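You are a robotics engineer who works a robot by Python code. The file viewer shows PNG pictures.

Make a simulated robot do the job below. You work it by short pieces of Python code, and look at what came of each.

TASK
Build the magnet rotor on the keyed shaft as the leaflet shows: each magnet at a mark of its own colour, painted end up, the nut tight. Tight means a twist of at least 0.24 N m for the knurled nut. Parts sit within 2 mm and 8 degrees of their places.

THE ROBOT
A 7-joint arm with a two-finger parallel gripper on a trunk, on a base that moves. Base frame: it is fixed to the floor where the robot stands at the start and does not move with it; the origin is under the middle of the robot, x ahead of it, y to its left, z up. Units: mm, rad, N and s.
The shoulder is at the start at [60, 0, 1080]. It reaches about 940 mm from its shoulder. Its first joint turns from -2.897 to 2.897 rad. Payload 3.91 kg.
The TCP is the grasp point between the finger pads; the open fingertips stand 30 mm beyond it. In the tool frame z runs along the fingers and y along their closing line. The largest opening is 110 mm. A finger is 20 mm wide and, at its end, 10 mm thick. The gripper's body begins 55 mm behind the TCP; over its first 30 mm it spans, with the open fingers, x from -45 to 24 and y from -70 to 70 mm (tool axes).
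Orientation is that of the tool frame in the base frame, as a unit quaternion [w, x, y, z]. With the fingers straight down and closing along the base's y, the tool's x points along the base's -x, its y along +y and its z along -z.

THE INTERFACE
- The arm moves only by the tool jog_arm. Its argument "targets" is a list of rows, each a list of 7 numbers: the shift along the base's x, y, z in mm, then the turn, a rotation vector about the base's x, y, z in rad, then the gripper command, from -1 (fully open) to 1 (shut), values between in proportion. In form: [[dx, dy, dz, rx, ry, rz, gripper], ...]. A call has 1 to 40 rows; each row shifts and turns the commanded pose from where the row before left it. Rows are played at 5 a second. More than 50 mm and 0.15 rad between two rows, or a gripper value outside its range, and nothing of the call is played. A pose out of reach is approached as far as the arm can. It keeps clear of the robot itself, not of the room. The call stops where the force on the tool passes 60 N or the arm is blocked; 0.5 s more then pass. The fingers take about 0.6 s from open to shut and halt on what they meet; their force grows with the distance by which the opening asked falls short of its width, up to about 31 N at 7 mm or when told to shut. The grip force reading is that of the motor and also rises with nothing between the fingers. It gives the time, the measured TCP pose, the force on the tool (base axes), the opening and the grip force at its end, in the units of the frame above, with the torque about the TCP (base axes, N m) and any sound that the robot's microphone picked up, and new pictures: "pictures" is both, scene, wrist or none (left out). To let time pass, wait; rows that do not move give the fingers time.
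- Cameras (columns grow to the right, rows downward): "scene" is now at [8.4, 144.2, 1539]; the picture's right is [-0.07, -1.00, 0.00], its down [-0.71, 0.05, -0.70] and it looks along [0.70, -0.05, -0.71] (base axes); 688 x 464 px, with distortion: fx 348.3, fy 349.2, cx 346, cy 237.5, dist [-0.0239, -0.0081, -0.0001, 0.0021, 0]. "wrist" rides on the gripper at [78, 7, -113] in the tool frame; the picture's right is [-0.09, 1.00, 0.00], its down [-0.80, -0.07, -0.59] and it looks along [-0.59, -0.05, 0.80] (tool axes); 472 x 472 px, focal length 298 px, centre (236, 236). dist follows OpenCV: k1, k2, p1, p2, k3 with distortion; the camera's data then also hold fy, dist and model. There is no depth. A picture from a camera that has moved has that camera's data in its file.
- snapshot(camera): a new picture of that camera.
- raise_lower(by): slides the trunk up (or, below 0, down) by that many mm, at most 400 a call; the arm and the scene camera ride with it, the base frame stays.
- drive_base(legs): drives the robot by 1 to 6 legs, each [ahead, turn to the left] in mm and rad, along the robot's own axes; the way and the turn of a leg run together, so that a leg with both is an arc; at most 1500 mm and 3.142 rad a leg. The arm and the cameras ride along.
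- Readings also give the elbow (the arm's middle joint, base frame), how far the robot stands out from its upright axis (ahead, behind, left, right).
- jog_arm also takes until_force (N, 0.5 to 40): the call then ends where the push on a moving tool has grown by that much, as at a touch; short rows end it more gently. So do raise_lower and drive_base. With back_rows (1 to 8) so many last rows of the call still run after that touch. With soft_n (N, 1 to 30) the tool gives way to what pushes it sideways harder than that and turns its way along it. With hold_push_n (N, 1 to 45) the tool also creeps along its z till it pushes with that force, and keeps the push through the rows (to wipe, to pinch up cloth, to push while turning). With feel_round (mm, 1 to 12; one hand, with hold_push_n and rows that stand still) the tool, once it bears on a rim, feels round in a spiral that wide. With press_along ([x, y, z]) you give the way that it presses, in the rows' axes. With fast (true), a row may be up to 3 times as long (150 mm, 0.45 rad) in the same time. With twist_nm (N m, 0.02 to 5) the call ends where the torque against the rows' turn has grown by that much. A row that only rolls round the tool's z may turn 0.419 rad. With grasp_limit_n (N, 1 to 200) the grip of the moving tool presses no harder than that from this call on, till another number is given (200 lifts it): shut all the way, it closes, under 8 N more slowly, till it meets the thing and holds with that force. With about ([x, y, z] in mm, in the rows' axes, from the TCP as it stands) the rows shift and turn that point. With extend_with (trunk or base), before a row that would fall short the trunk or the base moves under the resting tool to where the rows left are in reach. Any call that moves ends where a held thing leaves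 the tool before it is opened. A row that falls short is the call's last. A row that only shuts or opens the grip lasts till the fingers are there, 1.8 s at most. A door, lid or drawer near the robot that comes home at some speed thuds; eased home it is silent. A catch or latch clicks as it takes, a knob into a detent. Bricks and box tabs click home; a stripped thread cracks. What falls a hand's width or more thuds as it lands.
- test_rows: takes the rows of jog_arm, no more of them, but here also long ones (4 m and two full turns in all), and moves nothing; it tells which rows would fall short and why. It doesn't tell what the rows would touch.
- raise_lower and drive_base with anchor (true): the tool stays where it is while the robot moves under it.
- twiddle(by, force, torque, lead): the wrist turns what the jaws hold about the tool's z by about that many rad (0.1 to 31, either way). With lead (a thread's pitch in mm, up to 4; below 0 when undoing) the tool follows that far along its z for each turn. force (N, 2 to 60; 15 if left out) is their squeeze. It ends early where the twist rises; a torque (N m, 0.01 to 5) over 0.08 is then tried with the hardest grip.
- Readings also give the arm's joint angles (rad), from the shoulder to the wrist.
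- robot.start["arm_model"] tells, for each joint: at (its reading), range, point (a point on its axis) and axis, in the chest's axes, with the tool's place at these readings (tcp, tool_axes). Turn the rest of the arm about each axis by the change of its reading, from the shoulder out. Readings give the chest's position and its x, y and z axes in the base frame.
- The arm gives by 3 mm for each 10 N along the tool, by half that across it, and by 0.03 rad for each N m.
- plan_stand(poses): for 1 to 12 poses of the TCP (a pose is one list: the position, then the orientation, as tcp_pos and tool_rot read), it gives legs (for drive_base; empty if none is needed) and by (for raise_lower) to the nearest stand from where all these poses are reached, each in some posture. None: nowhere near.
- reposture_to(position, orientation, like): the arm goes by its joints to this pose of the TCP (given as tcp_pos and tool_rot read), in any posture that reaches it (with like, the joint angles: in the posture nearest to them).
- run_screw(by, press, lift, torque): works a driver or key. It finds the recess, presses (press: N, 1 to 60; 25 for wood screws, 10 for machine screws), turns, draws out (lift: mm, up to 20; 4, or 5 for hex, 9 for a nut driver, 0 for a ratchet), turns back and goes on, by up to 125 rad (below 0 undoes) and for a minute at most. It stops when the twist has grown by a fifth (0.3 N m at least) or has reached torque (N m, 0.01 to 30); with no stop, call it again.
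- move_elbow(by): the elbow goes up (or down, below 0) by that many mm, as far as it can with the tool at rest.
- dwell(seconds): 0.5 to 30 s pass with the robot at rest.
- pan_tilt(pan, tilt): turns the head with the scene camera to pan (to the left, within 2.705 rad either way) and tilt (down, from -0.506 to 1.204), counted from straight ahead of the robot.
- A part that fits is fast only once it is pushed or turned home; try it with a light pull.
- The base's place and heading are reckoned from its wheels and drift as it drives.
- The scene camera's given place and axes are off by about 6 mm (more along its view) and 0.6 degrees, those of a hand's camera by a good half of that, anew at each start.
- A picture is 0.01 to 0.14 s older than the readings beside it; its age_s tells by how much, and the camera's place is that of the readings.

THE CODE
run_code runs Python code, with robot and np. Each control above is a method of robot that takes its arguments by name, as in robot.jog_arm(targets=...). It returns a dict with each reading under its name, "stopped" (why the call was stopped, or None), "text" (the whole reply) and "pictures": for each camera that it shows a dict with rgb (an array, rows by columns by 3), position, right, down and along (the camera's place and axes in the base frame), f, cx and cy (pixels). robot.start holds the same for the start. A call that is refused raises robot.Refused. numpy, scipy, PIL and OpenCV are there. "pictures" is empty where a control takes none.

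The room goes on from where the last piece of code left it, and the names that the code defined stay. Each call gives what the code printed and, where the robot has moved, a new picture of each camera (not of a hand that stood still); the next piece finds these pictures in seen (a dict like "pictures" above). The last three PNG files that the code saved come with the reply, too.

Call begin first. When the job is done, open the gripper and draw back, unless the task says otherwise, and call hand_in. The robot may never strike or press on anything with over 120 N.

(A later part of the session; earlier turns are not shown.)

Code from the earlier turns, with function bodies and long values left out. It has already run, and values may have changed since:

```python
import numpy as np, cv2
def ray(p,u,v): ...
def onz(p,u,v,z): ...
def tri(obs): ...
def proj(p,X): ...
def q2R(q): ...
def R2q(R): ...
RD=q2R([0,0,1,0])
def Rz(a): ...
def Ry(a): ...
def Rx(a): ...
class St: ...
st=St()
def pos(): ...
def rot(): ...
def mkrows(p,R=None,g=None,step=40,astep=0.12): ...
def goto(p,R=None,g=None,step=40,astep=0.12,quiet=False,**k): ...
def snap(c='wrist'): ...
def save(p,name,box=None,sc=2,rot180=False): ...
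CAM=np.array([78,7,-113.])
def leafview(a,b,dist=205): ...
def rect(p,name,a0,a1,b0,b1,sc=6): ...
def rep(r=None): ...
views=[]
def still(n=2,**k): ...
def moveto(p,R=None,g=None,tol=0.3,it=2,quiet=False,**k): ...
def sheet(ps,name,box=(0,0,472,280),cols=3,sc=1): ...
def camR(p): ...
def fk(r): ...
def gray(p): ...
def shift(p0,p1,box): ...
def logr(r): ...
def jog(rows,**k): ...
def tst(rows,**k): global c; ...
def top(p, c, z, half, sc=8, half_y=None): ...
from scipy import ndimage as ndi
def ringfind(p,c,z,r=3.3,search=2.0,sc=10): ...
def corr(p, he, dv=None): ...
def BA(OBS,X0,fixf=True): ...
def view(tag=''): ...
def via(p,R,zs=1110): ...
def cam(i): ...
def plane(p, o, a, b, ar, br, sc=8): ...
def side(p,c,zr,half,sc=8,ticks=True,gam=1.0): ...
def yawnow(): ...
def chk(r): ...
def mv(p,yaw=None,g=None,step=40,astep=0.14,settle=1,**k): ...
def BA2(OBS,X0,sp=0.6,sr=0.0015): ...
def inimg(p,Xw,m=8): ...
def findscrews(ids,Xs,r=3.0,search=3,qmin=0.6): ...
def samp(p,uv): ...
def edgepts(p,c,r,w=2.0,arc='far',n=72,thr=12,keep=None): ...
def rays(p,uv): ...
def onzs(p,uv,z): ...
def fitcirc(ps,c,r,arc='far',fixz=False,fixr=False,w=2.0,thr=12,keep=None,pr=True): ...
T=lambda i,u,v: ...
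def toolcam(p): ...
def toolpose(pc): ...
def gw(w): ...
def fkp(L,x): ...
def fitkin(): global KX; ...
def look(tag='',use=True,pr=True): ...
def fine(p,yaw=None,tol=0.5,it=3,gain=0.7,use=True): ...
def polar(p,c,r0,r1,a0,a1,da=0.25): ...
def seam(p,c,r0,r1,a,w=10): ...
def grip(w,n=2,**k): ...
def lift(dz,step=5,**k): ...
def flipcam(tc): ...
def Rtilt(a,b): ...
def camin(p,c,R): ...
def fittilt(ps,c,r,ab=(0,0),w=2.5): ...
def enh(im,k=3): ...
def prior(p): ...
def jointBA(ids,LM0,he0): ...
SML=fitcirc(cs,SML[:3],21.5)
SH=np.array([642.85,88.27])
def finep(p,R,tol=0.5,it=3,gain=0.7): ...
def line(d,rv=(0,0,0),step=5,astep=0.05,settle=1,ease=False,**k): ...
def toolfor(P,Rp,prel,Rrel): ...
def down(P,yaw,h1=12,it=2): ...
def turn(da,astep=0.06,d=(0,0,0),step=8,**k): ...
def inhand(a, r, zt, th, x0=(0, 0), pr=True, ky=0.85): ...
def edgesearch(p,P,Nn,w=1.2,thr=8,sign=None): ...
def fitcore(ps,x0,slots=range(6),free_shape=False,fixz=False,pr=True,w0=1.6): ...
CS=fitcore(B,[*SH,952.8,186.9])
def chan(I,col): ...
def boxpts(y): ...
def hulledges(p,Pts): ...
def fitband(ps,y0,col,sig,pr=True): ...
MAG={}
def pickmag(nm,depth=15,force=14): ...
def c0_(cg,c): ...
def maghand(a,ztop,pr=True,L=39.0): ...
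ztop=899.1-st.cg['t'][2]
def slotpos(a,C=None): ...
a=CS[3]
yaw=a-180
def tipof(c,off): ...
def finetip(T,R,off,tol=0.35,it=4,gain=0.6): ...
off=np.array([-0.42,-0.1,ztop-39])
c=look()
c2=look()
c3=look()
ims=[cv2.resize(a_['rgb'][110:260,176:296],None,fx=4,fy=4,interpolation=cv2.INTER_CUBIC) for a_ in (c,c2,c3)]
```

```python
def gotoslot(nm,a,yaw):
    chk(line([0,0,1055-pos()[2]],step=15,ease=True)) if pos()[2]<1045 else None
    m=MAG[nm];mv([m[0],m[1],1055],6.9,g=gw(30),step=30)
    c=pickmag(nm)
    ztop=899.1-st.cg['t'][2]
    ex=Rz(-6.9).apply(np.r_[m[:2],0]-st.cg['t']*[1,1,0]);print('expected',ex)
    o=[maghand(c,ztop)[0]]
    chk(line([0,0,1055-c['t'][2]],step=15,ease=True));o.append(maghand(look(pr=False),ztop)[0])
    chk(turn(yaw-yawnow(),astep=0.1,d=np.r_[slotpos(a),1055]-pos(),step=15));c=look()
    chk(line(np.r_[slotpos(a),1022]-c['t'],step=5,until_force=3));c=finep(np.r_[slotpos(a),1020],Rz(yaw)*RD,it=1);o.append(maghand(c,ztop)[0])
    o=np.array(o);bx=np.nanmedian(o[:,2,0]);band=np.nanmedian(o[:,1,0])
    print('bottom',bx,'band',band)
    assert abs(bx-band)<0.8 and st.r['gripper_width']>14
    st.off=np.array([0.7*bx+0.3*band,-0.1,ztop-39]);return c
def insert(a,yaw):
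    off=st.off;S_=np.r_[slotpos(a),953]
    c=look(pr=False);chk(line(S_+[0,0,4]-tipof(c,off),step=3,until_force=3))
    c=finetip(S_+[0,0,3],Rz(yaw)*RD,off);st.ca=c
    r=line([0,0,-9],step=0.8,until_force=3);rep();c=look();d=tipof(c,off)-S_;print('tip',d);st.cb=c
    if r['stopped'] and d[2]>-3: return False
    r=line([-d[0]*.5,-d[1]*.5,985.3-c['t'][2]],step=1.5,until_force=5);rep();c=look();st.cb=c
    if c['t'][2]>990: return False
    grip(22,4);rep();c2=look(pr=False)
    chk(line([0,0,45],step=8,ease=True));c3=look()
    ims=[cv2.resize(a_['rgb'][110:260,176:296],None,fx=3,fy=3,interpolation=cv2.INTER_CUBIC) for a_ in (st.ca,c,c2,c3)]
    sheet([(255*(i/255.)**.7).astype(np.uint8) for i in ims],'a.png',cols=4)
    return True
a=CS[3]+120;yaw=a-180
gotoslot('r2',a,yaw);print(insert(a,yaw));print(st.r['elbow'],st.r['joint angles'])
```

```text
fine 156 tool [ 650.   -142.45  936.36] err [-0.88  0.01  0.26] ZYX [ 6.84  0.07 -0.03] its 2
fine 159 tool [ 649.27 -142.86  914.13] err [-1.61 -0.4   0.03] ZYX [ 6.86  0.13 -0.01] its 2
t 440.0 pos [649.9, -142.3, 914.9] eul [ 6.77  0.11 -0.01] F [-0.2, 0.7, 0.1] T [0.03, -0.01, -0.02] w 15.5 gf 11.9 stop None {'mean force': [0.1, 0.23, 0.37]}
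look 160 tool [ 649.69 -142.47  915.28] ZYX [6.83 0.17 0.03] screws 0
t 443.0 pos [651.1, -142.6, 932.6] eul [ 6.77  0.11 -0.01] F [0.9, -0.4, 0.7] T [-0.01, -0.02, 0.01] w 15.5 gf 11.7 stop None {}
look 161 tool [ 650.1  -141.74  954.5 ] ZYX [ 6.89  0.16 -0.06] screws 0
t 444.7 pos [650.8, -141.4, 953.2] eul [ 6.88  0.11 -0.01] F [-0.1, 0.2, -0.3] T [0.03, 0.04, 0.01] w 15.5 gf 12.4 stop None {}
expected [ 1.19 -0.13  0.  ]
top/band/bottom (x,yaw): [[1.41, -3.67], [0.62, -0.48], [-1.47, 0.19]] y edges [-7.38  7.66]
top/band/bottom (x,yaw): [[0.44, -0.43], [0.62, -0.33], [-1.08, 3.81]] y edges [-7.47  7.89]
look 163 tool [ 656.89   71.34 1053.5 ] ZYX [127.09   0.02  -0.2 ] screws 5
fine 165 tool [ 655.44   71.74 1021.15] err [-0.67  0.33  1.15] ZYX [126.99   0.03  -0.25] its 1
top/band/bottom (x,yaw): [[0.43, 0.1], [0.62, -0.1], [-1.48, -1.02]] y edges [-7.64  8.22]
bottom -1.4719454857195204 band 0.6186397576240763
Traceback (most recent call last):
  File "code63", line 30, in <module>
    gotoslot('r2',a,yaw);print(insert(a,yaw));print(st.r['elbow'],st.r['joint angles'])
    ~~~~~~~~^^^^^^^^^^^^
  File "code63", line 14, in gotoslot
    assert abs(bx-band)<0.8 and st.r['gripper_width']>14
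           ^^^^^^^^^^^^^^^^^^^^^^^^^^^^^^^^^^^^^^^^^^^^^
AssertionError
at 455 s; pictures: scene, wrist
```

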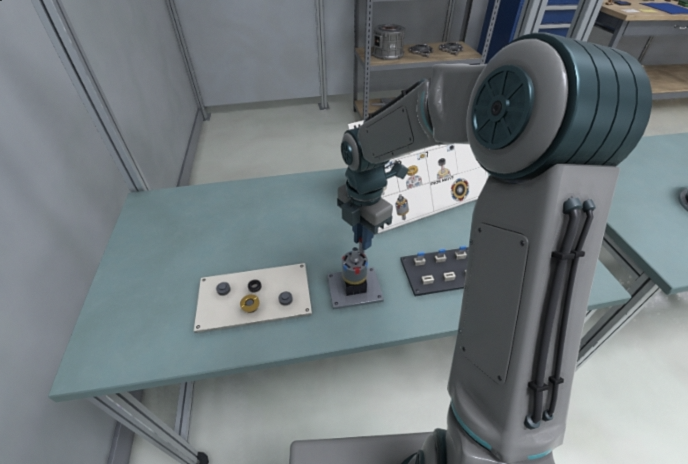

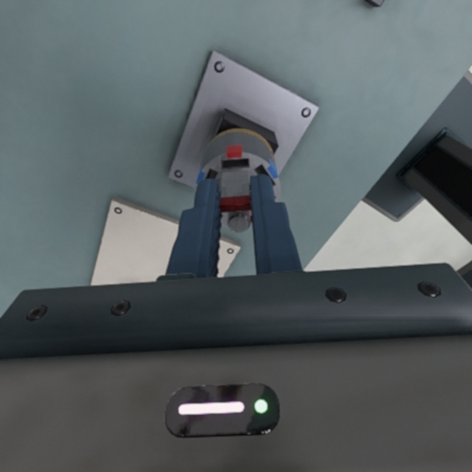

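```python
ims=[cv2.resize(views[i]['rgb'][150:230,200:270],None,fx=7,fy=7,interpolation=cv2.INTER_CUBIC) for i in (143,159,160,161,162,165)]
sheet([(255*(i/255.)**.7).astype(np.uint8) for i in ims],'a.png',cols=3)
for i in (142,143,147,160,161,165):
    hc=flipcam(toolcam(views[i]));zs=np.arange(-10,-62,-0.25);P=np.stack([-2.05+0*zs,0*zs,zs],1)
    I=np.mean([samp(hc,proj(hc,P+[0,y,0])) for y in(-3,0,3)],0);G=np.linalg.norm(ndi.gaussian_filter1d(I,2,axis=0,order=1),axis=1)
    print(i,[(zs[k],round(float(G[k]),1)) for k in range(1,len(zs)-1) if G[k]>G[k-1] and G[k]>G[k+1] and G[k]>1])
```

```text
142 [(np.float64(-10.75), 1.2), (np.float64(-14.0), 4.3), (np.float64(-16.0), 4.7), (np.float64(-24.0), 9.2), (np.float64(-27.5), 1.4), (np.float64(-35.0), 2.7), (np.float64(-38.75), 1.7), (np.float64(-43.0), 10.8), (np.float64(-49.5), 5.7), (np.float64(-52.75), 8.2), (np.float64(-58.25), 1.2)]
143 [(np.float64(-14.0), 4.1), (np.float64(-16.0), 3.8), (np.float64(-24.0), 6.7), (np.float64(-54.75), 5.7), (np.float64(-60.75), 17.1)]
147 [(np.float64(-10.5), 1.1), (np.float64(-14.0), 3.2), (np.float64(-16.25), 1.5), (np.float64(-23.75), 7.2), (np.float64(-55.0), 8.6), (np.float64(-61.25), 2.9)]
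160 [(np.float64(-13.25), 4.2), (np.float64(-15.5), 4.7), (np.float64(-23.25), 9.8), (np.float64(-27.5), 2.2), (np.float64(-30.75), 1.5), (np.float64(-34.25), 2.8), (np.float64(-41.75), 8.6), (np.float64(-48.25), 6.5), (np.float64(-51.5), 7.4), (np.float64(-57.25), 1.0)]
161 [(np.float64(-13.25), 3.9), (np.float64(-15.5), 3.8), (np.float64(-23.25), 6.5), (np.float64(-27.25), 1.1), (np.float64(-53.5), 6.2), (np.float64(-58.75), 17.3)]
165 [(np.float64(-14.25), 3.1), (np.float64(-23.25), 7.9), (np.float64(-27.25), 1.2), (np.float64(-53.25), 1.9), (np.float64(-59.5), 4.7)]
at 455 s; pictures: a.png
```

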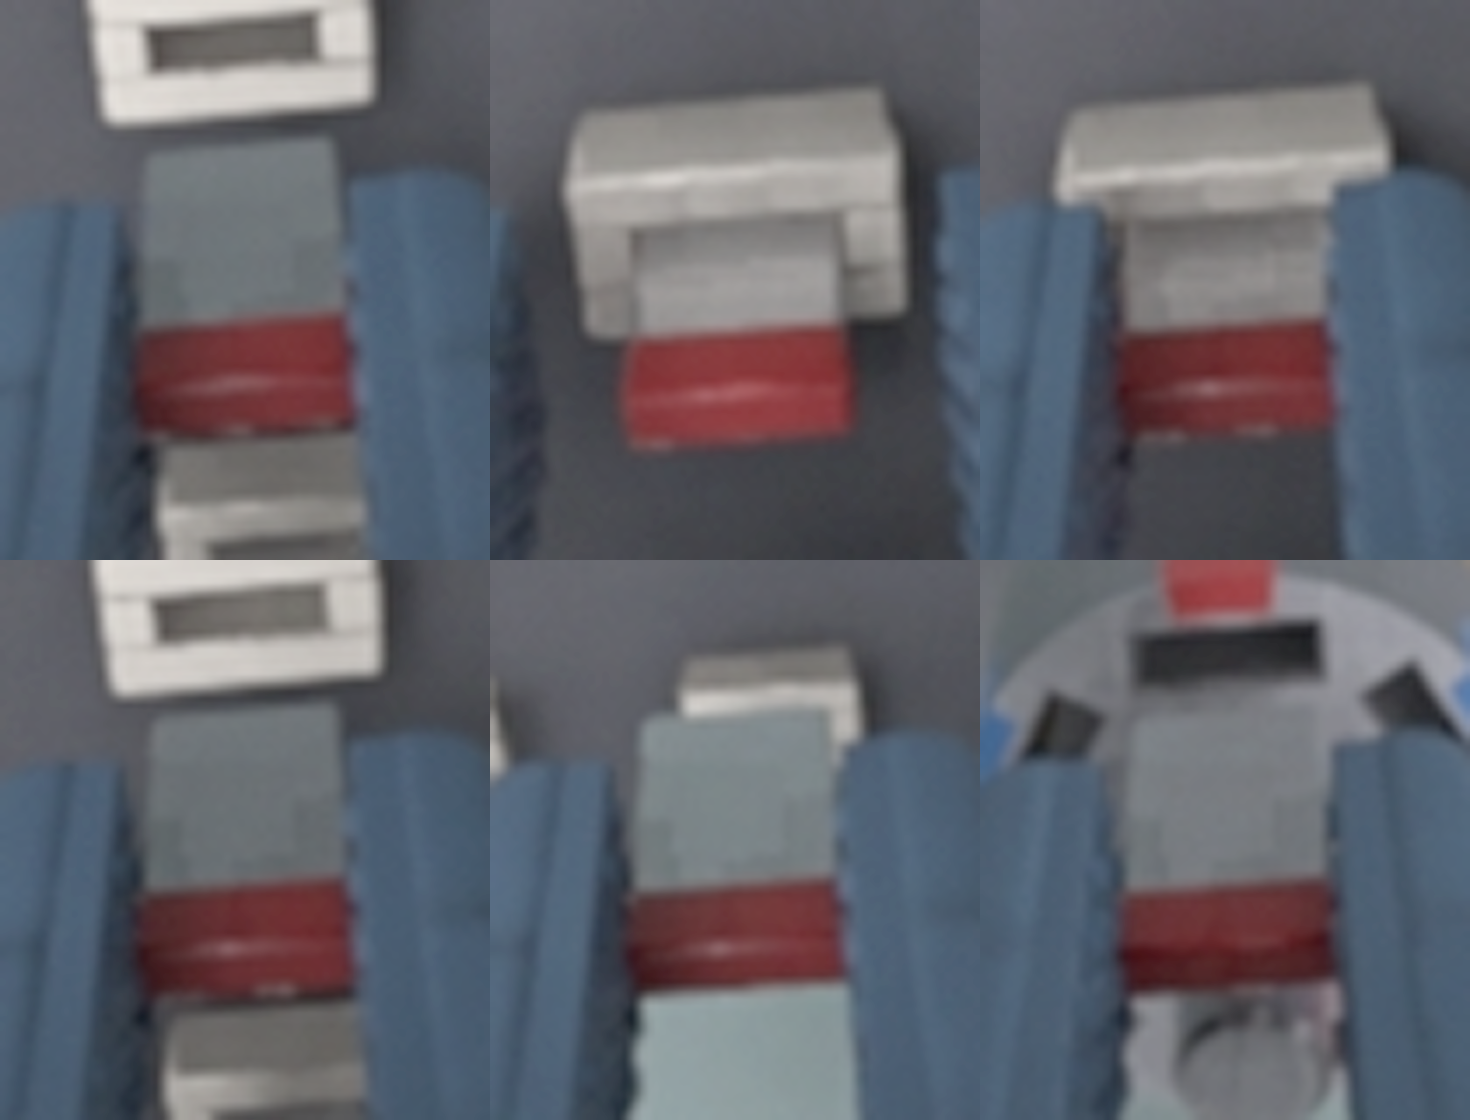

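```python
def maghand(a,ztop,pr=True,L=39.0):
    hc=flipcam(toolcam(a));ys=np.linspace(-5.5,5.5,12);out=[];xb=0
    for x0,z,w in((2.05,ztop,2),(-2.05,ztop-8.2,2),(-2.05,ztop-L,1.1)):
        P=np.stack([x0+xb+0*ys,ys,z+0*ys],1);Nn=np.tile([1.,0,0],(12,1))
        uv,ok=edgesearch(hc,P,Nn,w=w,thr=4)
        if ok.sum()<4: out.append((np.nan,np.nan));continue
        Q=onzs(hc,uv[ok],z);k,b=np.polyfit(Q[:,1],Q[:,0],1);out.append((np.median(Q[:,0])-x0,np.degrees(-k)))
        if len(out)==2: xb=out[1][0]
    if pr: print('top/band/bottom (x,yaw):',np.round(out,2).tolist())
    return np.array(out),None
for i in (161,162,165): maghand(views[i],-15.6)
st.off=np.array([0.45,0.0,-54.6])
print(insert(a,yaw));print(st.r['elbow'],st.r['joint angles'])
```

```text
top/band/bottom (x,yaw): [[1.65, -2.82], [0.3, -0.49], [0.44, -0.3]]
top/band/bottom (x,yaw): [[0.08, -0.44], [0.3, -0.33], [0.62, -0.23]]
top/band/bottom (x,yaw): [[0.07, 0.11], [0.29, -0.14], [0.57, 4.97]]
finetip 171 err [ 0.06 -0.12  0.23] ZYX [126.95   0.05   0.08] its 4
t 461.7 pos [656.4, 71.8, 1001.3] eul [126.92  -0.    -0.26] F [1.2, -2.4, -0.4] T [-0.06, -0.06, -0.03] w 15.5 gf 12.2 stop None {}
look 172 tool [ 656.49   71.72 1000.99] ZYX [126.97   0.25   0.15] screws 4
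tip [ 0.14  0.39 -6.61]
t 464.4 pos [656.5, 71.1, 986.8] eul [126.92  -0.05  -0.15] F [-0.2, 0.3, -1.2] T [0.0, 0.02, -0.03] w 15.5 gf 11.8 stop None {}
look 173 tool [656.06  71.13 985.68] ZYX [126.97   0.11   0.09] screws 4
t 465.6 pos [656.3, 70.0, 985.2] eul [126.92  -0.05  -0.15] F [0.1, -0.9, -0.5] T [-0.02, -0.04, -0.02] w 21.9 gf 0.0 stop None {'mean force': [-0.25, -0.02, -0.1]}
look 175 tool [ 656.07   71.   1030.27] ZYX [126.99   0.1    0.07] screws 5
True
[375.0, -31.0, 1419.9] [0.272, 0.421, 0.532, 1.873, -0.265, 0.922, -1.833]
at 468 s; pictures: scene, wrist, a.png
```

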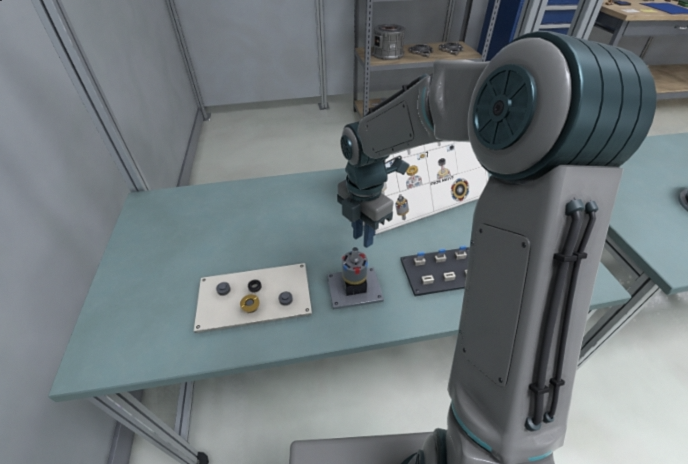

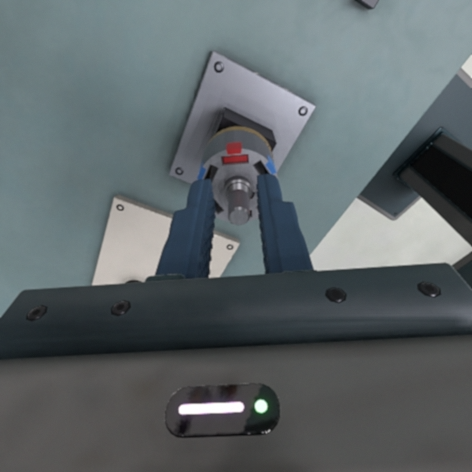

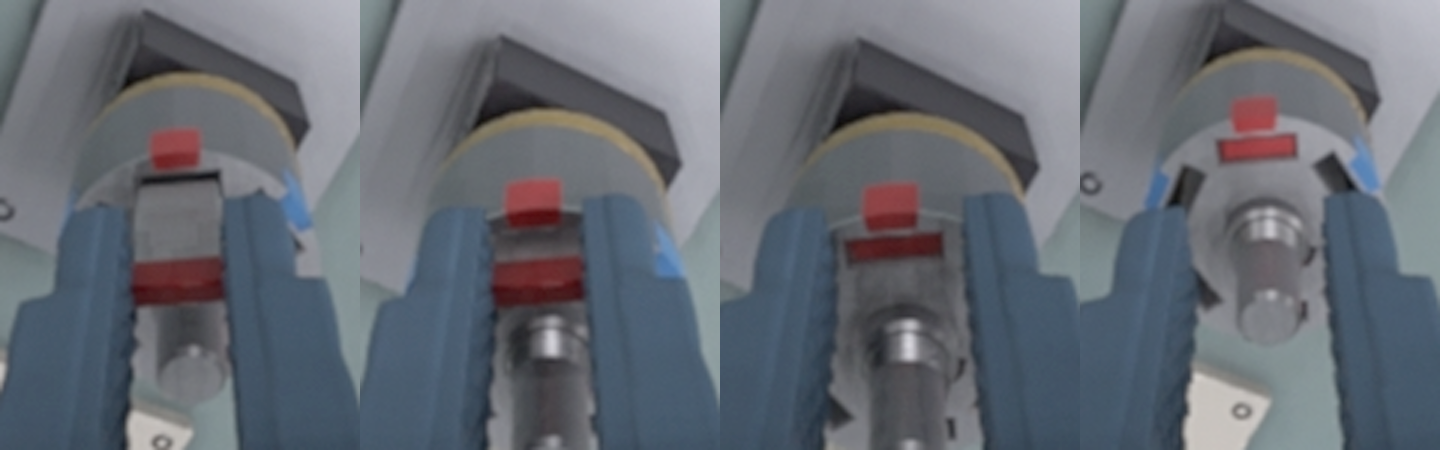

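```python
def recore():
    global CS
    y=yawnow();u=Rz(y).apply([1,0,0])[:2]
    chk(line([0,0,1040-pos()[2]],step=10));mv(np.r_[SH+u*40,1040],y,g=gw(60));c=look(pr=False)
    x=fitcore([c],CS[:4],fixz=True);assert np.linalg.norm(x[:2]-SH)<1.2 and abs(x[3]-187)<4
    CS=x;return c
def gotoslot(nm,a,yaw):
    chk(line([0,0,1055-pos()[2]],step=15,ease=True)) if pos()[2]<1038 else None
    m=MAG[nm];mv([m[0],m[1],1055],6.9,g=gw(30),step=30)
    c=pickmag(nm)
    ztop=899.1-(st.cg['t'][2]+toolpose(cam(st.cg['i']-1))[0][2])/2
    ex=Rz(-6.9).apply(np.r_[m[:2],0]-st.cg['t']*[1,1,0]);print('expected',ex,'ztop',ztop)
    o=[maghand(c,ztop)[0]]
    chk(line([0,0,1055-c['t'][2]],step=15,ease=True));o.append(maghand(look(pr=False),ztop)[0])
    chk(turn(yaw-yawnow(),astep=0.1,d=np.r_[slotpos(a),1055]-pos(),step=15));c=look()
    chk(line(np.r_[slotpos(a),1022]-c['t'],step=5,until_force=3));c=finep(np.r_[slotpos(a),1020],Rz(yaw)*RD,it=1);o.append(maghand(c,ztop)[0])
    o=np.array(o);bx=np.nanmedian(o[:,2,0]);band=np.nanmedian(o[:,1,0])
    print('bottom',bx,'band',band)
    assert abs(bx-band)<0.8 and st.r['gripper_width']>14
    st.off=np.array([0.7*bx+0.3*band,-0.05,ztop-39]);return c
recore()
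a=CS[3]-120;yaw=a-180
gotoslot('r3',a,yaw);print(insert(a,yaw));print(st.r['elbow'],st.r['joint angles'])
```

```text
core [643.06  88.59 953.05 186.98  18.6   24.4    8.82] n 148 med 0.099
fine 179 tool [ 657.68 -197.51  936.44] err [ 0.1  -0.35  0.34] ZYX [ 6.98 -0.03 -0.15] its 2
fine 182 tool [ 655.9  -198.38  914.14] err [-1.69 -1.22  0.04] ZYX [ 7.   -0.06  0.3 ] its 2
t 481.2 pos [656.8, -197.4, 914.2] eul [ 7.   -0.01 -0.23] F [0.0, -0.2, -0.1] T [-0.02, 0.0, 0.01] w 15.4 gf 11.6 stop None {'mean force': [-0.13, 0.19, 0.34]}
look 183 tool [ 656.28 -197.7   914.63] ZYX [ 7.01  0.02 -0.23] screws 0
t 484.2 pos [658.2, -197.6, 935.8] eul [ 7.   -0.01 -0.23] F [-0.6, -1.0, -0.2] T [-0.04, 0.01, 0.01] w 15.4 gf 11.4 stop None {}
look 184 tool [ 658.12 -198.24  956.32] ZYX [ 7.05 -0.   -0.2 ] screws 0
t 485.9 pos [658.6, -197.6, 955.4] eul [ 7.   -0.01 -0.23] F [-0.5, 1.1, 0.1] T [0.0, -0.01, 0.03] w 15.4 gf 11.6 stop None {}
expected [1.36 0.38 0.  ] ztop -15.287609631364717
top/band/bottom (x,yaw): [[0.75, 0.08], [0.76, -0.85], [0.61, -0.27]]
top/band/bottom (x,yaw): [[0.66, -0.66], [0.77, -0.71], [0.82, -1.17]]
look 186 tool [ 651.38  109.69 1055.88] ZYX [-113.02   -0.19    0.17] screws 4
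fine 188 tool [ 652.17  108.45 1020.42] err [0.7  0.07 0.42] ZYX [-112.96   -0.17    0.13] its 1
top/band/bottom (x,yaw): [[0.59, 1.08], [0.72, -0.72], [1.08, -0.03]]
bottom 0.8203464317337064 band 0.7648582855859187
finetip 194 err [0.37 0.42 0.58] ZYX [-112.93   -0.17    0.19] its 4
t 502.4 pos [652.0, 110.4, 999.8] eul [-113.     -0.13   -0.19] F [-0.1, -0.2, -0.1] T [-0.05, 0.01, -0.01] w 15.4 gf 11.4 stop None {}
look 195 tool [ 651.88  109.56 1000.66] ZYX [-112.96   -0.15    0.2 ] screws 4
tip [ 0.18  0.25 -6.63]
t 505.2 pos [653.0, 109.4, 985.9] eul [-113.     -0.13   -0.19] F [0.1, -0.8, -0.6] T [0.0, -0.02, -0.01] w 15.4 gf 11.2 stop None {}
look 196 tool [651.7  109.03 985.71] ZYX [-113.01   -0.15    0.07] screws 4
t 506.4 pos [652.8, 109.7, 986.2] eul [-113.     -0.13   -0.19] F [0.0, 0.0, -0.4] T [0.0, -0.03, 0.0] w 22.4 gf 0.1 stop None {'mean force': [0.14, -0.11, -0.04]}
look 198 tool [ 652.79  109.41 1031.18] ZYX [-113.01   -0.11    0.15] screws 4
True
[357.2, 62.0, 1425.1] [-0.398, 0.387, -0.201, 1.859, 0.091, 0.904, 2.126]
at 509 s; pictures: scene, wrist, a.png
```

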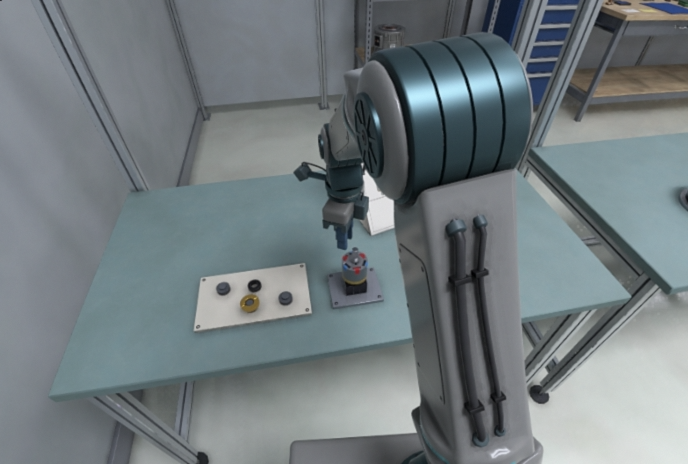

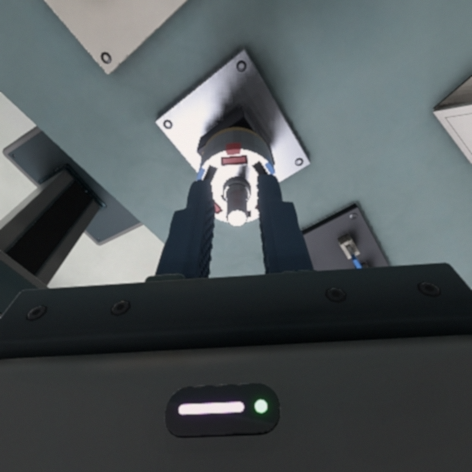

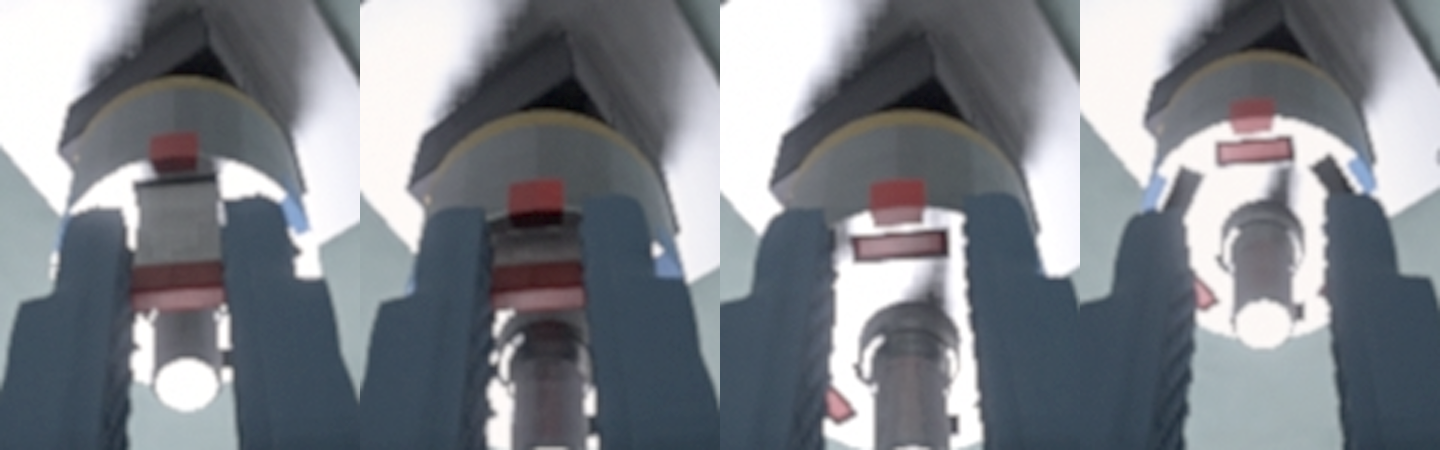

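```python
chk(line([0,0,15],step=10));mv(np.r_[SH,1045],7);recore()
a=CS[3]+60;yaw=a-180
gotoslot('b1',a,yaw);print(insert(a,yaw));print(st.r['elbow'],st.r['joint angles'])
```

```text
core [643.06  88.59 953.05 186.72  18.6   24.4    8.82] n 148 med 0.104
fine 202 tool [703.96 -80.13 935.61] err [ 0.05  0.29 -0.49] ZYX [ 6.9  -0.19 -0.09] its 2
fine 205 tool [702.59 -79.87 914.89] err [-1.32  0.56  0.79] ZYX [ 6.86 -0.23 -0.03] its 2
t 523.9 pos [702.2, -79.7, 915.2] eul [ 6.77 -0.13 -0.22] F [-0.3, -0.5, 0.6] T [0.0, 0.0, -0.01] w 15.7 gf 11.2 stop None {'mean force': [0.03, -0.34, 0.51]}
look 206 tool [702.94 -80.11 914.98] ZYX [ 6.81 -0.19 -0.15] screws 1
t 526.9 pos [702.6, -79.7, 935.8] eul [ 6.77 -0.24 -0.22] F [0.3, 1.1, 0.0] T [0.03, -0.02, -0.01] w 15.7 gf 11.1 stop None {}
look 207 tool [703.73 -80.13 953.54] ZYX [ 6.82 -0.22 -0.17] screws 1
t 528.6 pos [704.0, -78.7, 953.0] eul [ 6.77 -0.24 -0.1 ] F [0.1, 0.0, 0.2] T [0.02, -0.01, 0.01] w 15.7 gf 11.6 stop None {}
expected [ 0.92 -0.44  0.  ] ztop -15.835743844141803
top/band/bottom (x,yaw): [[0.48, 0.14], [0.37, 0.56], [0.56, 0.39]]
top/band/bottom (x,yaw): [[0.46, -0.23], [0.43, 0.04], [0.67, -0.03]]
look 209 tool [ 634.77   69.7  1056.  ] ZYX [66.81 -0.22  0.03] screws 5
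fine 211 tool [ 634.32   68.75 1020.66] err [-0.23 -0.08  0.66] ZYX [66.78 -0.21  0.02] its 1
top/band/bottom (x,yaw): [[0.68, 0.77], [0.43, -0.4], [0.68, 0.91]]
bottom 0.6676714504156065 band 0.4284457765277123
finetip 217 err [ 0.39 -0.67 -0.07] ZYX [66.8  -0.22  0.04] its 4
t 543.9 pos [634.8, 67.9, 1001.1] eul [66.74 -0.19  0.13] F [-0.2, 1.1, 0.0] T [0.0, -0.01, -0.01] w 15.7 gf 11.9 stop None {}
look 218 tool [ 634.7    68.41 1000.4 ] ZYX [66.77 -0.21 -0.01] screws 4
tip [ 0.51  0.29 -7.43]
t 546.5 pos [635.3, 68.2, 986.2] eul [66.74 -0.19  0.13] F [0.1, -0.4, -0.3] T [0.02, -0.01, 0.01] w 15.7 gf 11.6 stop None {}
look 219 tool [634.9   67.99 985.22] ZYX [66.81 -0.23  0.01] screws 4
t 547.7 pos [635.4, 68.4, 985.9] eul [66.74 -0.19  0.13] F [-0.4, 0.1, -0.5] T [-0.02, 0.0, -0.01] w 22.3 gf 0.1 stop None {'mean force': [-0.1, -0.06, -0.22]}
look 221 tool [ 634.07   68.6  1029.6 ] ZYX [66.82 -0.19 -0.01] screws 5
True
[352.9, -13.8, 1427.4] [0.171, 0.346, 0.389, 1.953, -0.164, 0.873, -0.866]
at 550 s; pictures: scene, wrist, a.png
```

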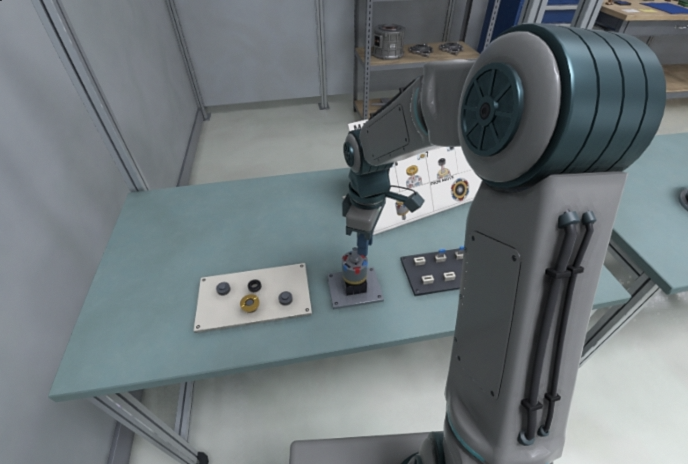

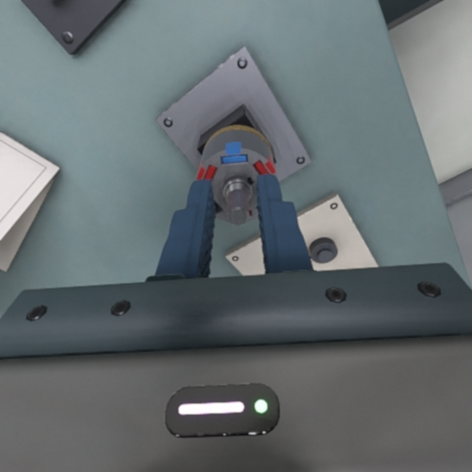

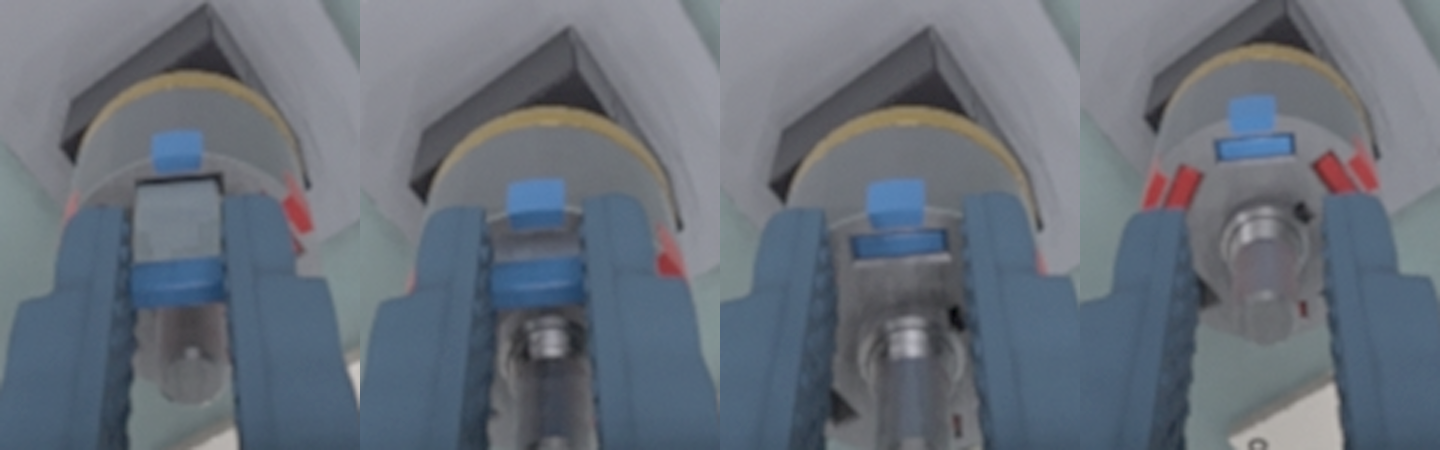

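```python
recore()
a=CS[3]-60;yaw=a-180
gotoslot('b2',a,yaw);print(insert(a,yaw));print(st.r['elbow'],st.r['joint angles'])
```

```text
core [643.1   88.36 953.05 187.07  18.6   24.4    8.82] n 148 med 0.129
fine 225 tool [ 709.61 -135.35  937.81] err [-0.97 -0.11  1.71] ZYX [6.78 0.25 0.18] its 2
fine 228 tool [ 710.18 -134.8   915.4 ] err [-0.4   0.43  1.3 ] ZYX [ 6.78 -0.23 -0.42] its 2
t 562.0 pos [710.1, -135.2, 915.6] eul [ 6.77 -0.14 -0.45] F [0.3, -0.5, 0.3] T [0.02, -0.01, 0.01] w 15.4 gf 15.4 stop None {'mean force': [-0.03, 0.01, 0.21]}
look 229 tool [ 710.48 -134.8   915.09] ZYX [ 6.78 -0.16 -0.4 ] screws 0
t 565.0 pos [710.5, -134.2, 936.0] eul [ 6.77 -0.14 -0.45] F [-0.1, -0.1, -0.2] T [0.01, 0.01, -0.02] w 15.4 gf 15.3 stop None {}
look 230 tool [ 709.67 -134.88  954.45] ZYX [ 6.74 -0.1  -0.43] screws 0
t 566.7 pos [709.1, -135.6, 954.0] eul [ 6.77 -0.14 -0.45] F [0.4, 0.2, -0.2] T [0.0, 0.02, -0.01] w 15.4 gf 14.7 stop None {}
expected [ 0.04 -0.44  0.  ] ztop -16.143458754760218
top/band/bottom (x,yaw): [[0.13, -0.98], [-0.01, 0.15], [-0.91, 0.24]]
top/band/bottom (x,yaw): [[0.1, -0.11], [0.01, 0.12], [0.18, -0.22]]
look 232 tool [ 629.73  104.8  1055.39] ZYX [-52.48   0.19  -0.51] screws 4
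fine 234 tool [ 630.48  105.85 1019.89] err [ 0.33  0.33 -0.11] ZYX [-52.68  -0.01  -0.26] its 1
top/band/bottom (x,yaw): [[0.12, -0.27], [0.05, -0.29], [-0.37, -1.76]]
bottom -0.36874807760779493 band 0.014199249429327487
finetip 239 err [-0.13  0.25  0.25] ZYX [-52.66  -0.32   0.09] its 3
t 581.3 pos [630.7, 105.4, 1004.5] eul [-52.72  -0.21  -0.1 ] F [-0.1, -0.6, -0.5] T [-0.07, 0.03, -0.02] w 15.4 gf 15.1 stop stopped in row 10: the force on the tool changed by as much as was asked; the commanded pose now lies on the row's line, as far along as the tool got {'stopped in row 10': "the force on the tool changed by as much as was asked; the commanded pose now lies on the row's line, as far along as the tool got"}
look 240 tool [ 630.66  105.52 1005.11] ZYX [-52.7   -0.24   0.03] screws 4
tip [ 0.48  0.   -3.03]
t 584.5 pos [630.6, 105.5, 987.0] eul [-52.72  -0.15  -0.2 ] F [-2.7, -0.3, 0.6] T [-0.05, 0.12, 0.01] w 15.4 gf 14.9 stop None {}
look 241 tool [630.68 105.86 986.13] ZYX [-52.69  -0.31  -0.1 ] screws 4
t 585.7 pos [631.6, 107.8, 985.8] eul [-52.72  -0.15  -0.2 ] F [-0.2, 0.0, 0.0] T [-0.04, -0.02, -0.01] w 22.2 gf 0.0 stop None {'mean force': [-0.54, -0.5, -0.12]}
look 243 tool [ 630.63  105.6  1031.59] ZYX [-52.69  -0.28  -0.05] screws 4
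True
[347.9, 40.2, 1433.7] [-0.262, 0.33, -0.024, 1.936, 0.003, 0.876, 1.154]
at 588 s; pictures: scene, wrist, a.png
```

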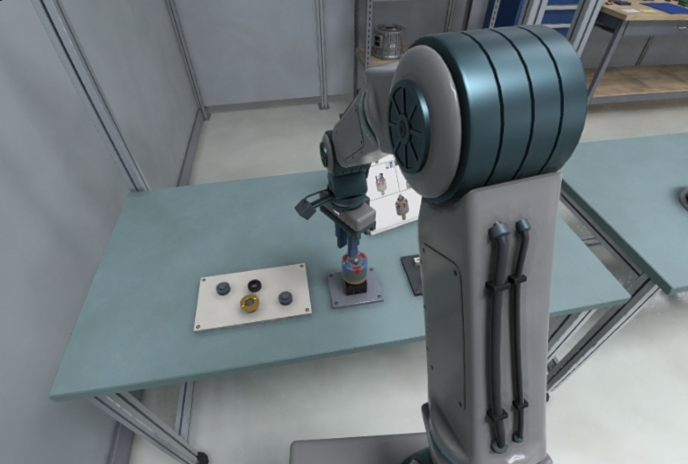

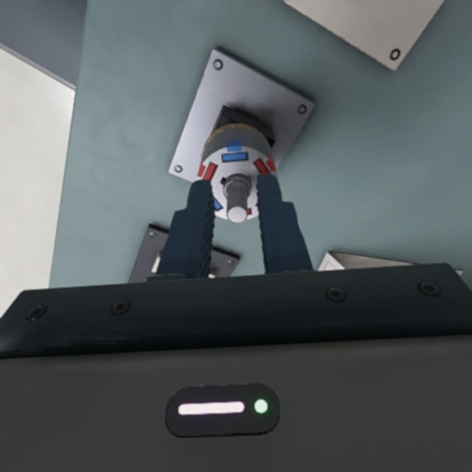

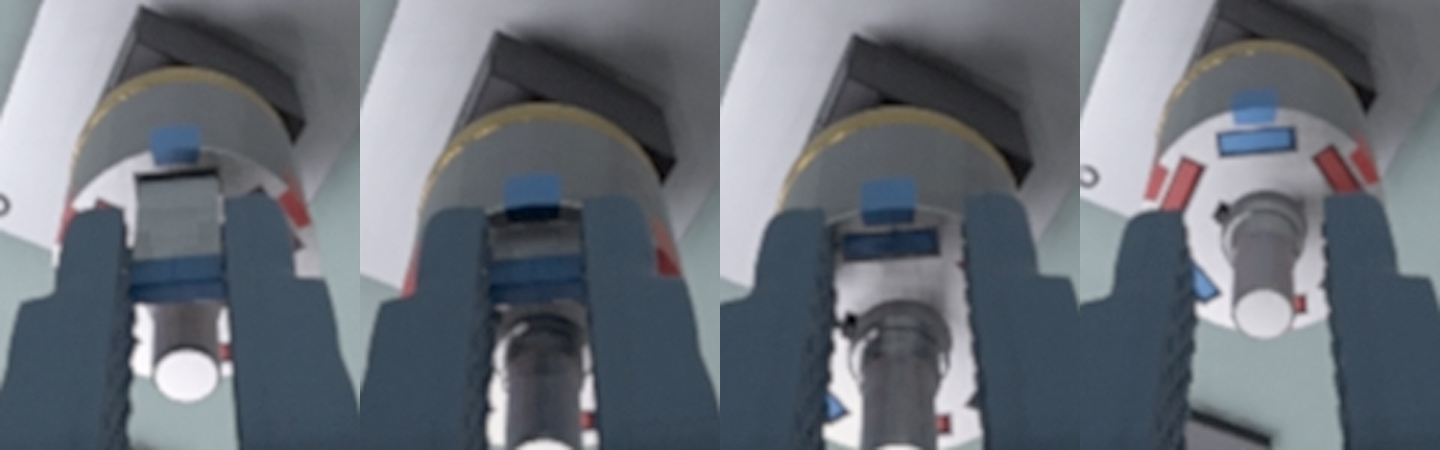

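```python
chk(line([0,0,15],step=10));mv(np.r_[SH,1045],7);recore()
a=CS[3]-180;yaw=a
gotoslot('b3',a,yaw);print(insert(a,yaw));print(st.r['elbow'],st.r['joint angles'])
```

```text
core [643.17  88.59 953.05 186.9   18.6   24.4    8.82] n 148 med 0.134
fine 247 tool [ 717.76 -188.76  935.77] err [ 0.55  1.39 -0.33] ZYX [ 7.24 -0.05  0.12] its 2
fine 250 tool [ 717.22 -191.12  913.92] err [ 0.01 -0.96 -0.18] ZYX [ 6.72 -0.03  0.2 ] its 2
t 602.7 pos [717.4, -189.8, 914.9] eul [6.77 0.01 0.23] F [1.1, 1.6, -0.1] T [0.02, 0.03, -0.01] w 15.1 gf 11.4 stop None {'mean force': [-0.15, 0.21, 0.52]}
look 251 tool [ 717.57 -189.91  914.94] ZYX [6.73 0.   0.24] screws 0
t 605.7 pos [718.9, -190.5, 934.5] eul [6.77 0.01 0.23] F [0.1, 0.7, -0.4] T [0.0, -0.03, 0.01] w 15.1 gf 11.5 stop None {}
look 252 tool [ 717.82 -190.61  952.51] ZYX [ 6.78 -0.01  0.18] screws 0
t 607.4 pos [717.8, -190.5, 952.9] eul [6.77 0.01 0.23] F [-0.6, 0.4, 0.0] T [0.01, -0.03, 0.0] w 15.1 gf 11.1 stop None {}
expected [-0.39 -0.2   0.  ] ztop -15.332547302847729
top/band/bottom (x,yaw): [[-1.49, 0.42], [-1.5, -0.01], [-2.36, 0.41]]
top/band/bottom (x,yaw): [[-1.5, 0.01], [-1.5, -0.23], [-1.13, 0.62]]
look 254 tool [ 663.88   91.81 1055.92] ZYX [ 7.18 -0.09  0.1 ] screws 6
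fine 256 tool [ 665.13   90.9  1020.51] err [ 0.61 -0.27  0.51] ZYX [ 7.16 -0.11  0.12] its 1
top/band/bottom (x,yaw): [[-1.52, -0.43], [-1.5, 0.09], [-1.42, 0.23]]
bottom -1.4182520990731975 band -1.5029855726959314
finetip 261 err [-0.25 -0.14 -0.53] ZYX [ 7.15 -0.02  0.11] its 3
t 623.2 pos [666.6, 91.7, 1000.3] eul [ 7.22  0.34 -0.14] F [-3.3, -1.1, 0.3] T [-0.04, 0.15, -0.04] w 15.1 gf 11.4 stop None {}
look 262 tool [ 666.53   91.57 1000.31] ZYX [7.15 0.22 0.03] screws 6
tip [ 0.37  0.17 -7.01]
t 625.8 pos [665.7, 91.5, 985.3] eul [ 7.22  0.34 -0.02] F [-2.9, -0.3, 1.3] T [-0.03, 0.13, -0.01] w 15.1 gf 11.6 stop None {}
look 263 tool [666.28  91.59 985.78] ZYX [7.16 0.13 0.09] screws 5
t 627.0 pos [667.1, 92.7, 984.9] eul [ 7.22  0.34 -0.02] F [-0.3, 0.1, 0.1] T [-0.04, 0.0, -0.01] w 22.6 gf 0.0 stop None {'mean force': [-0.64, -0.01, 0.16]}
look 265 tool [ 666.76   91.01 1029.44] ZYX [7.13 0.22 0.1 ] screws 6
True
[376.0, 17.8, 1418.0] [-0.084, 0.408, 0.134, 1.824, -0.065, 0.916, 0.12]
at 629 s; pictures: scene, wrist, a.png
```

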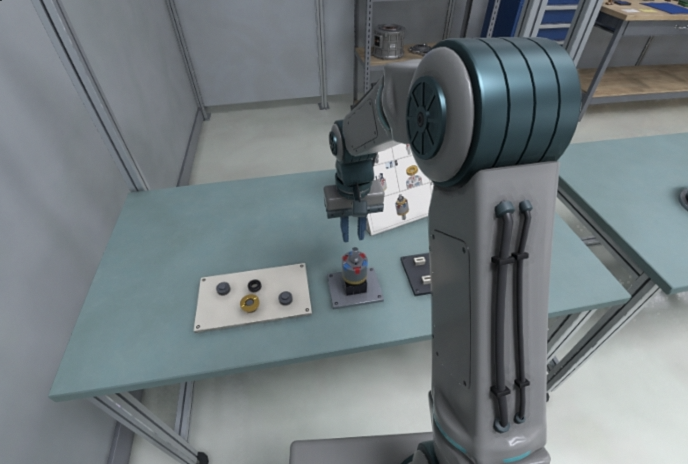

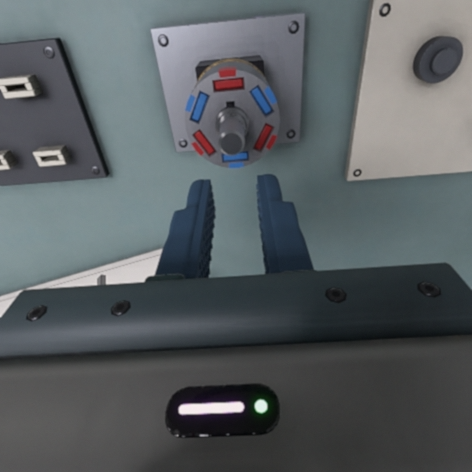

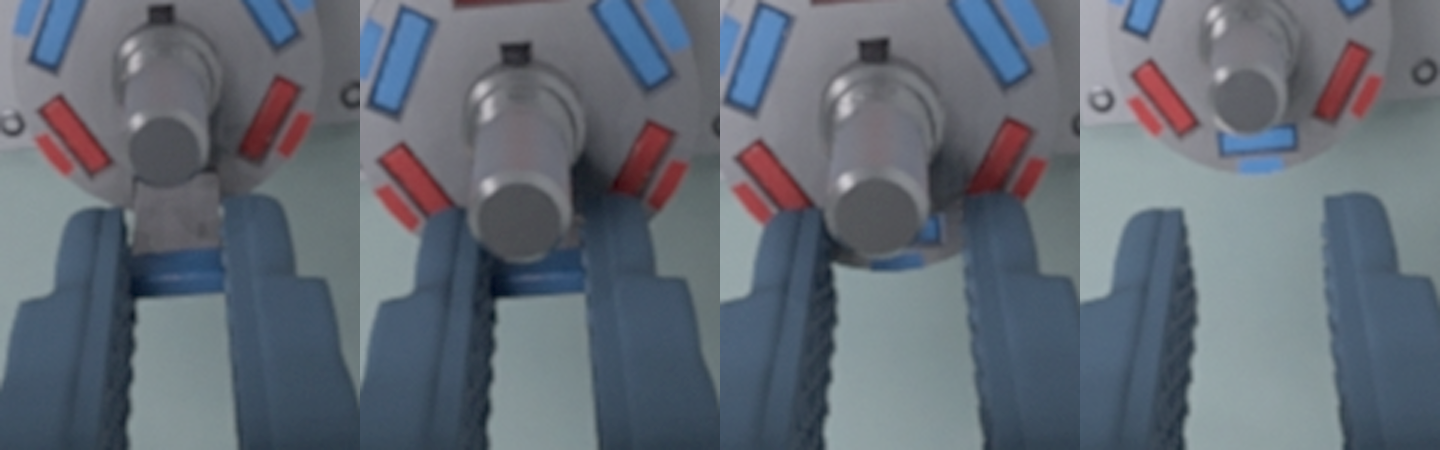

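```python
B=[]
for p_,yaw in (((680,92,1025),7),((650,120,1025),80),((650,60,1025),-70),((620,100,1025),150)):
    mv(p_,yaw,g=gw(90));B.append(look(pr=False))
CS=fitcore(B,CS[:4])
for k in range(6):
    aa=CS[3]+60*k;y=fitband(B,[*slotpos(aa),952,aa,4.1,15.5,0.01],'r' if k%2==0 else 'b',[1,1,3,3,.3,.3,.001])
mv((640,88,1040),7)
Rv=Rz(60)*Ry(-32)*RD
cp=np.r_[SH,965]-Rv.apply([-0.36,-0.03,0.93])*190;tp=cp-Rv.apply(CAM);print(tp,[tp+Rv.apply([0,y,30]) for y in(-55,55)])
sheet([top(b,CS[:2],952.5,33,sc=7) for b in B],'a.png',cols=2)
```

```text
core [643.26  88.52 952.87 187.2   18.43  24.62   8.82] n 575 med 0.086
band r [621.67  85.77 951.9  187.52   4.42  16.14   0.01] 109 0.14
band b [634.82  68.61 951.89 247.54   4.5   16.06   0.01] 110 0.14
band r [656.03  71.1  952.04 307.18   4.51  16.02   0.01] 107 0.12
band b [664.6   91.07 951.95 367.69   4.51  16.1    0.01] 105 0.11
band r [651.48 108.24 952.05 427.08   4.41  16.27   0.01] 105 0.14
band b [629.97 105.39 952.09 488.1    4.48  15.8    0.01] 101 0.13
[ 631.17   65.44 1024.11] [array([686.75,  51.7 , 998.67]), array([591.49, 106.7 , 998.67])]
at 647 s; pictures: scene, wrist, a.png
```

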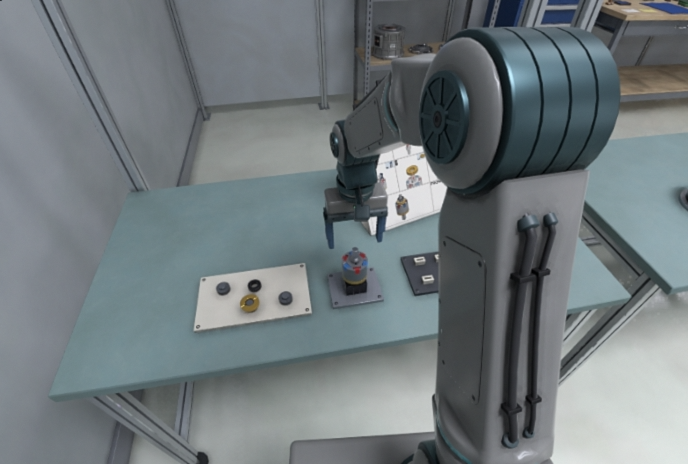

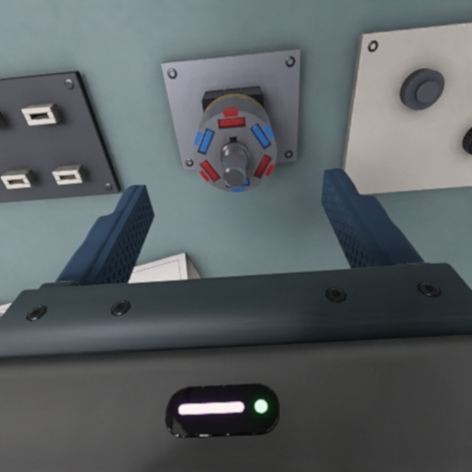

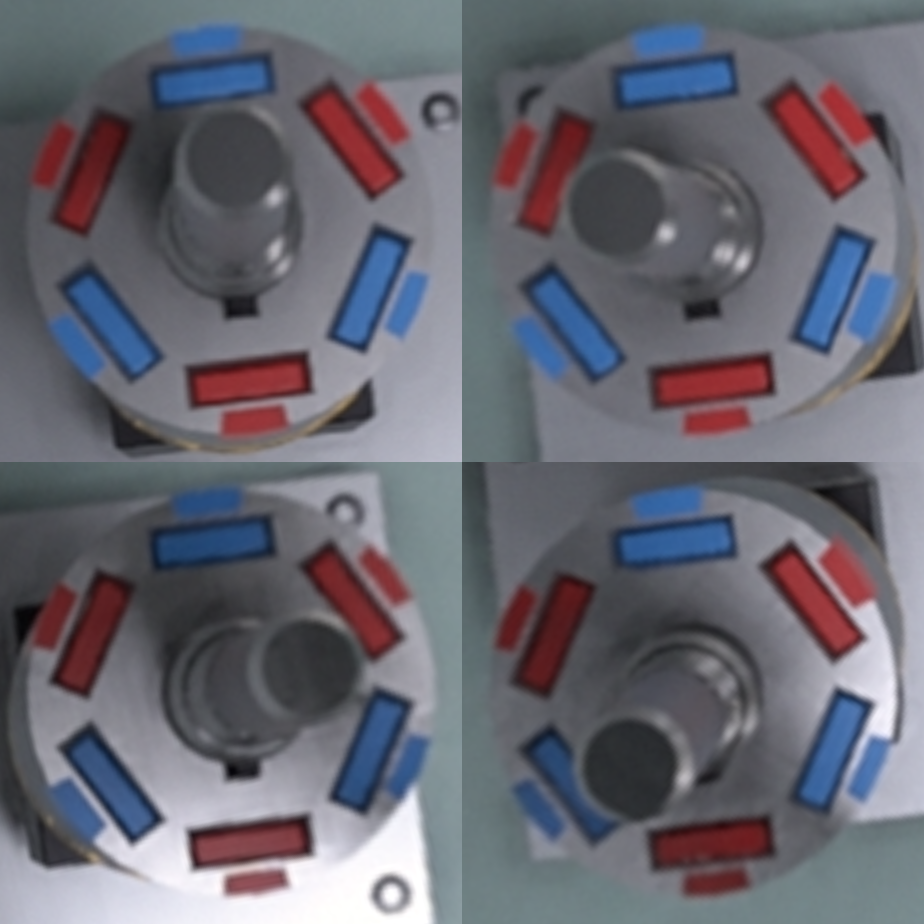

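```python
mv((620,300,1040),-20,g=gw(62));mv((SML[0],SML[1],960),-53.5);c=look()
x=fitcirc([c]+[cam(i) for i in (21,22,24,25,27,76,77)],SML[:3],21.44);SML=x
print([(seam(a_,SML[:3],14.5,19.5,126.5,12),seam(a_,SML[:3],12,19.5,-53.5,12)) for a_ in [c]+[cam(i) for i in (21,22,23,24,25,27)]])
save(top(camin(c,SML[:3],Rz(126.5)),(0,0),0,28,sc=14),'a.png',sc=1)
```

```text
look 270 tool [596.86 329.11 960.34] ZYX [-53.17  -0.1   -0.25] screws 0
circ [598.21 329.69 880.38  21.41] n 326 med 0.158
[(127.11, -55.22), (125.43, -55.98), (126.73, -51.79), (125.62, -51.77), (126.56, -52.63), (126.94, -53.11), (127.77, -51.89)]
at 650 s; pictures: scene, wrist, a.png
```

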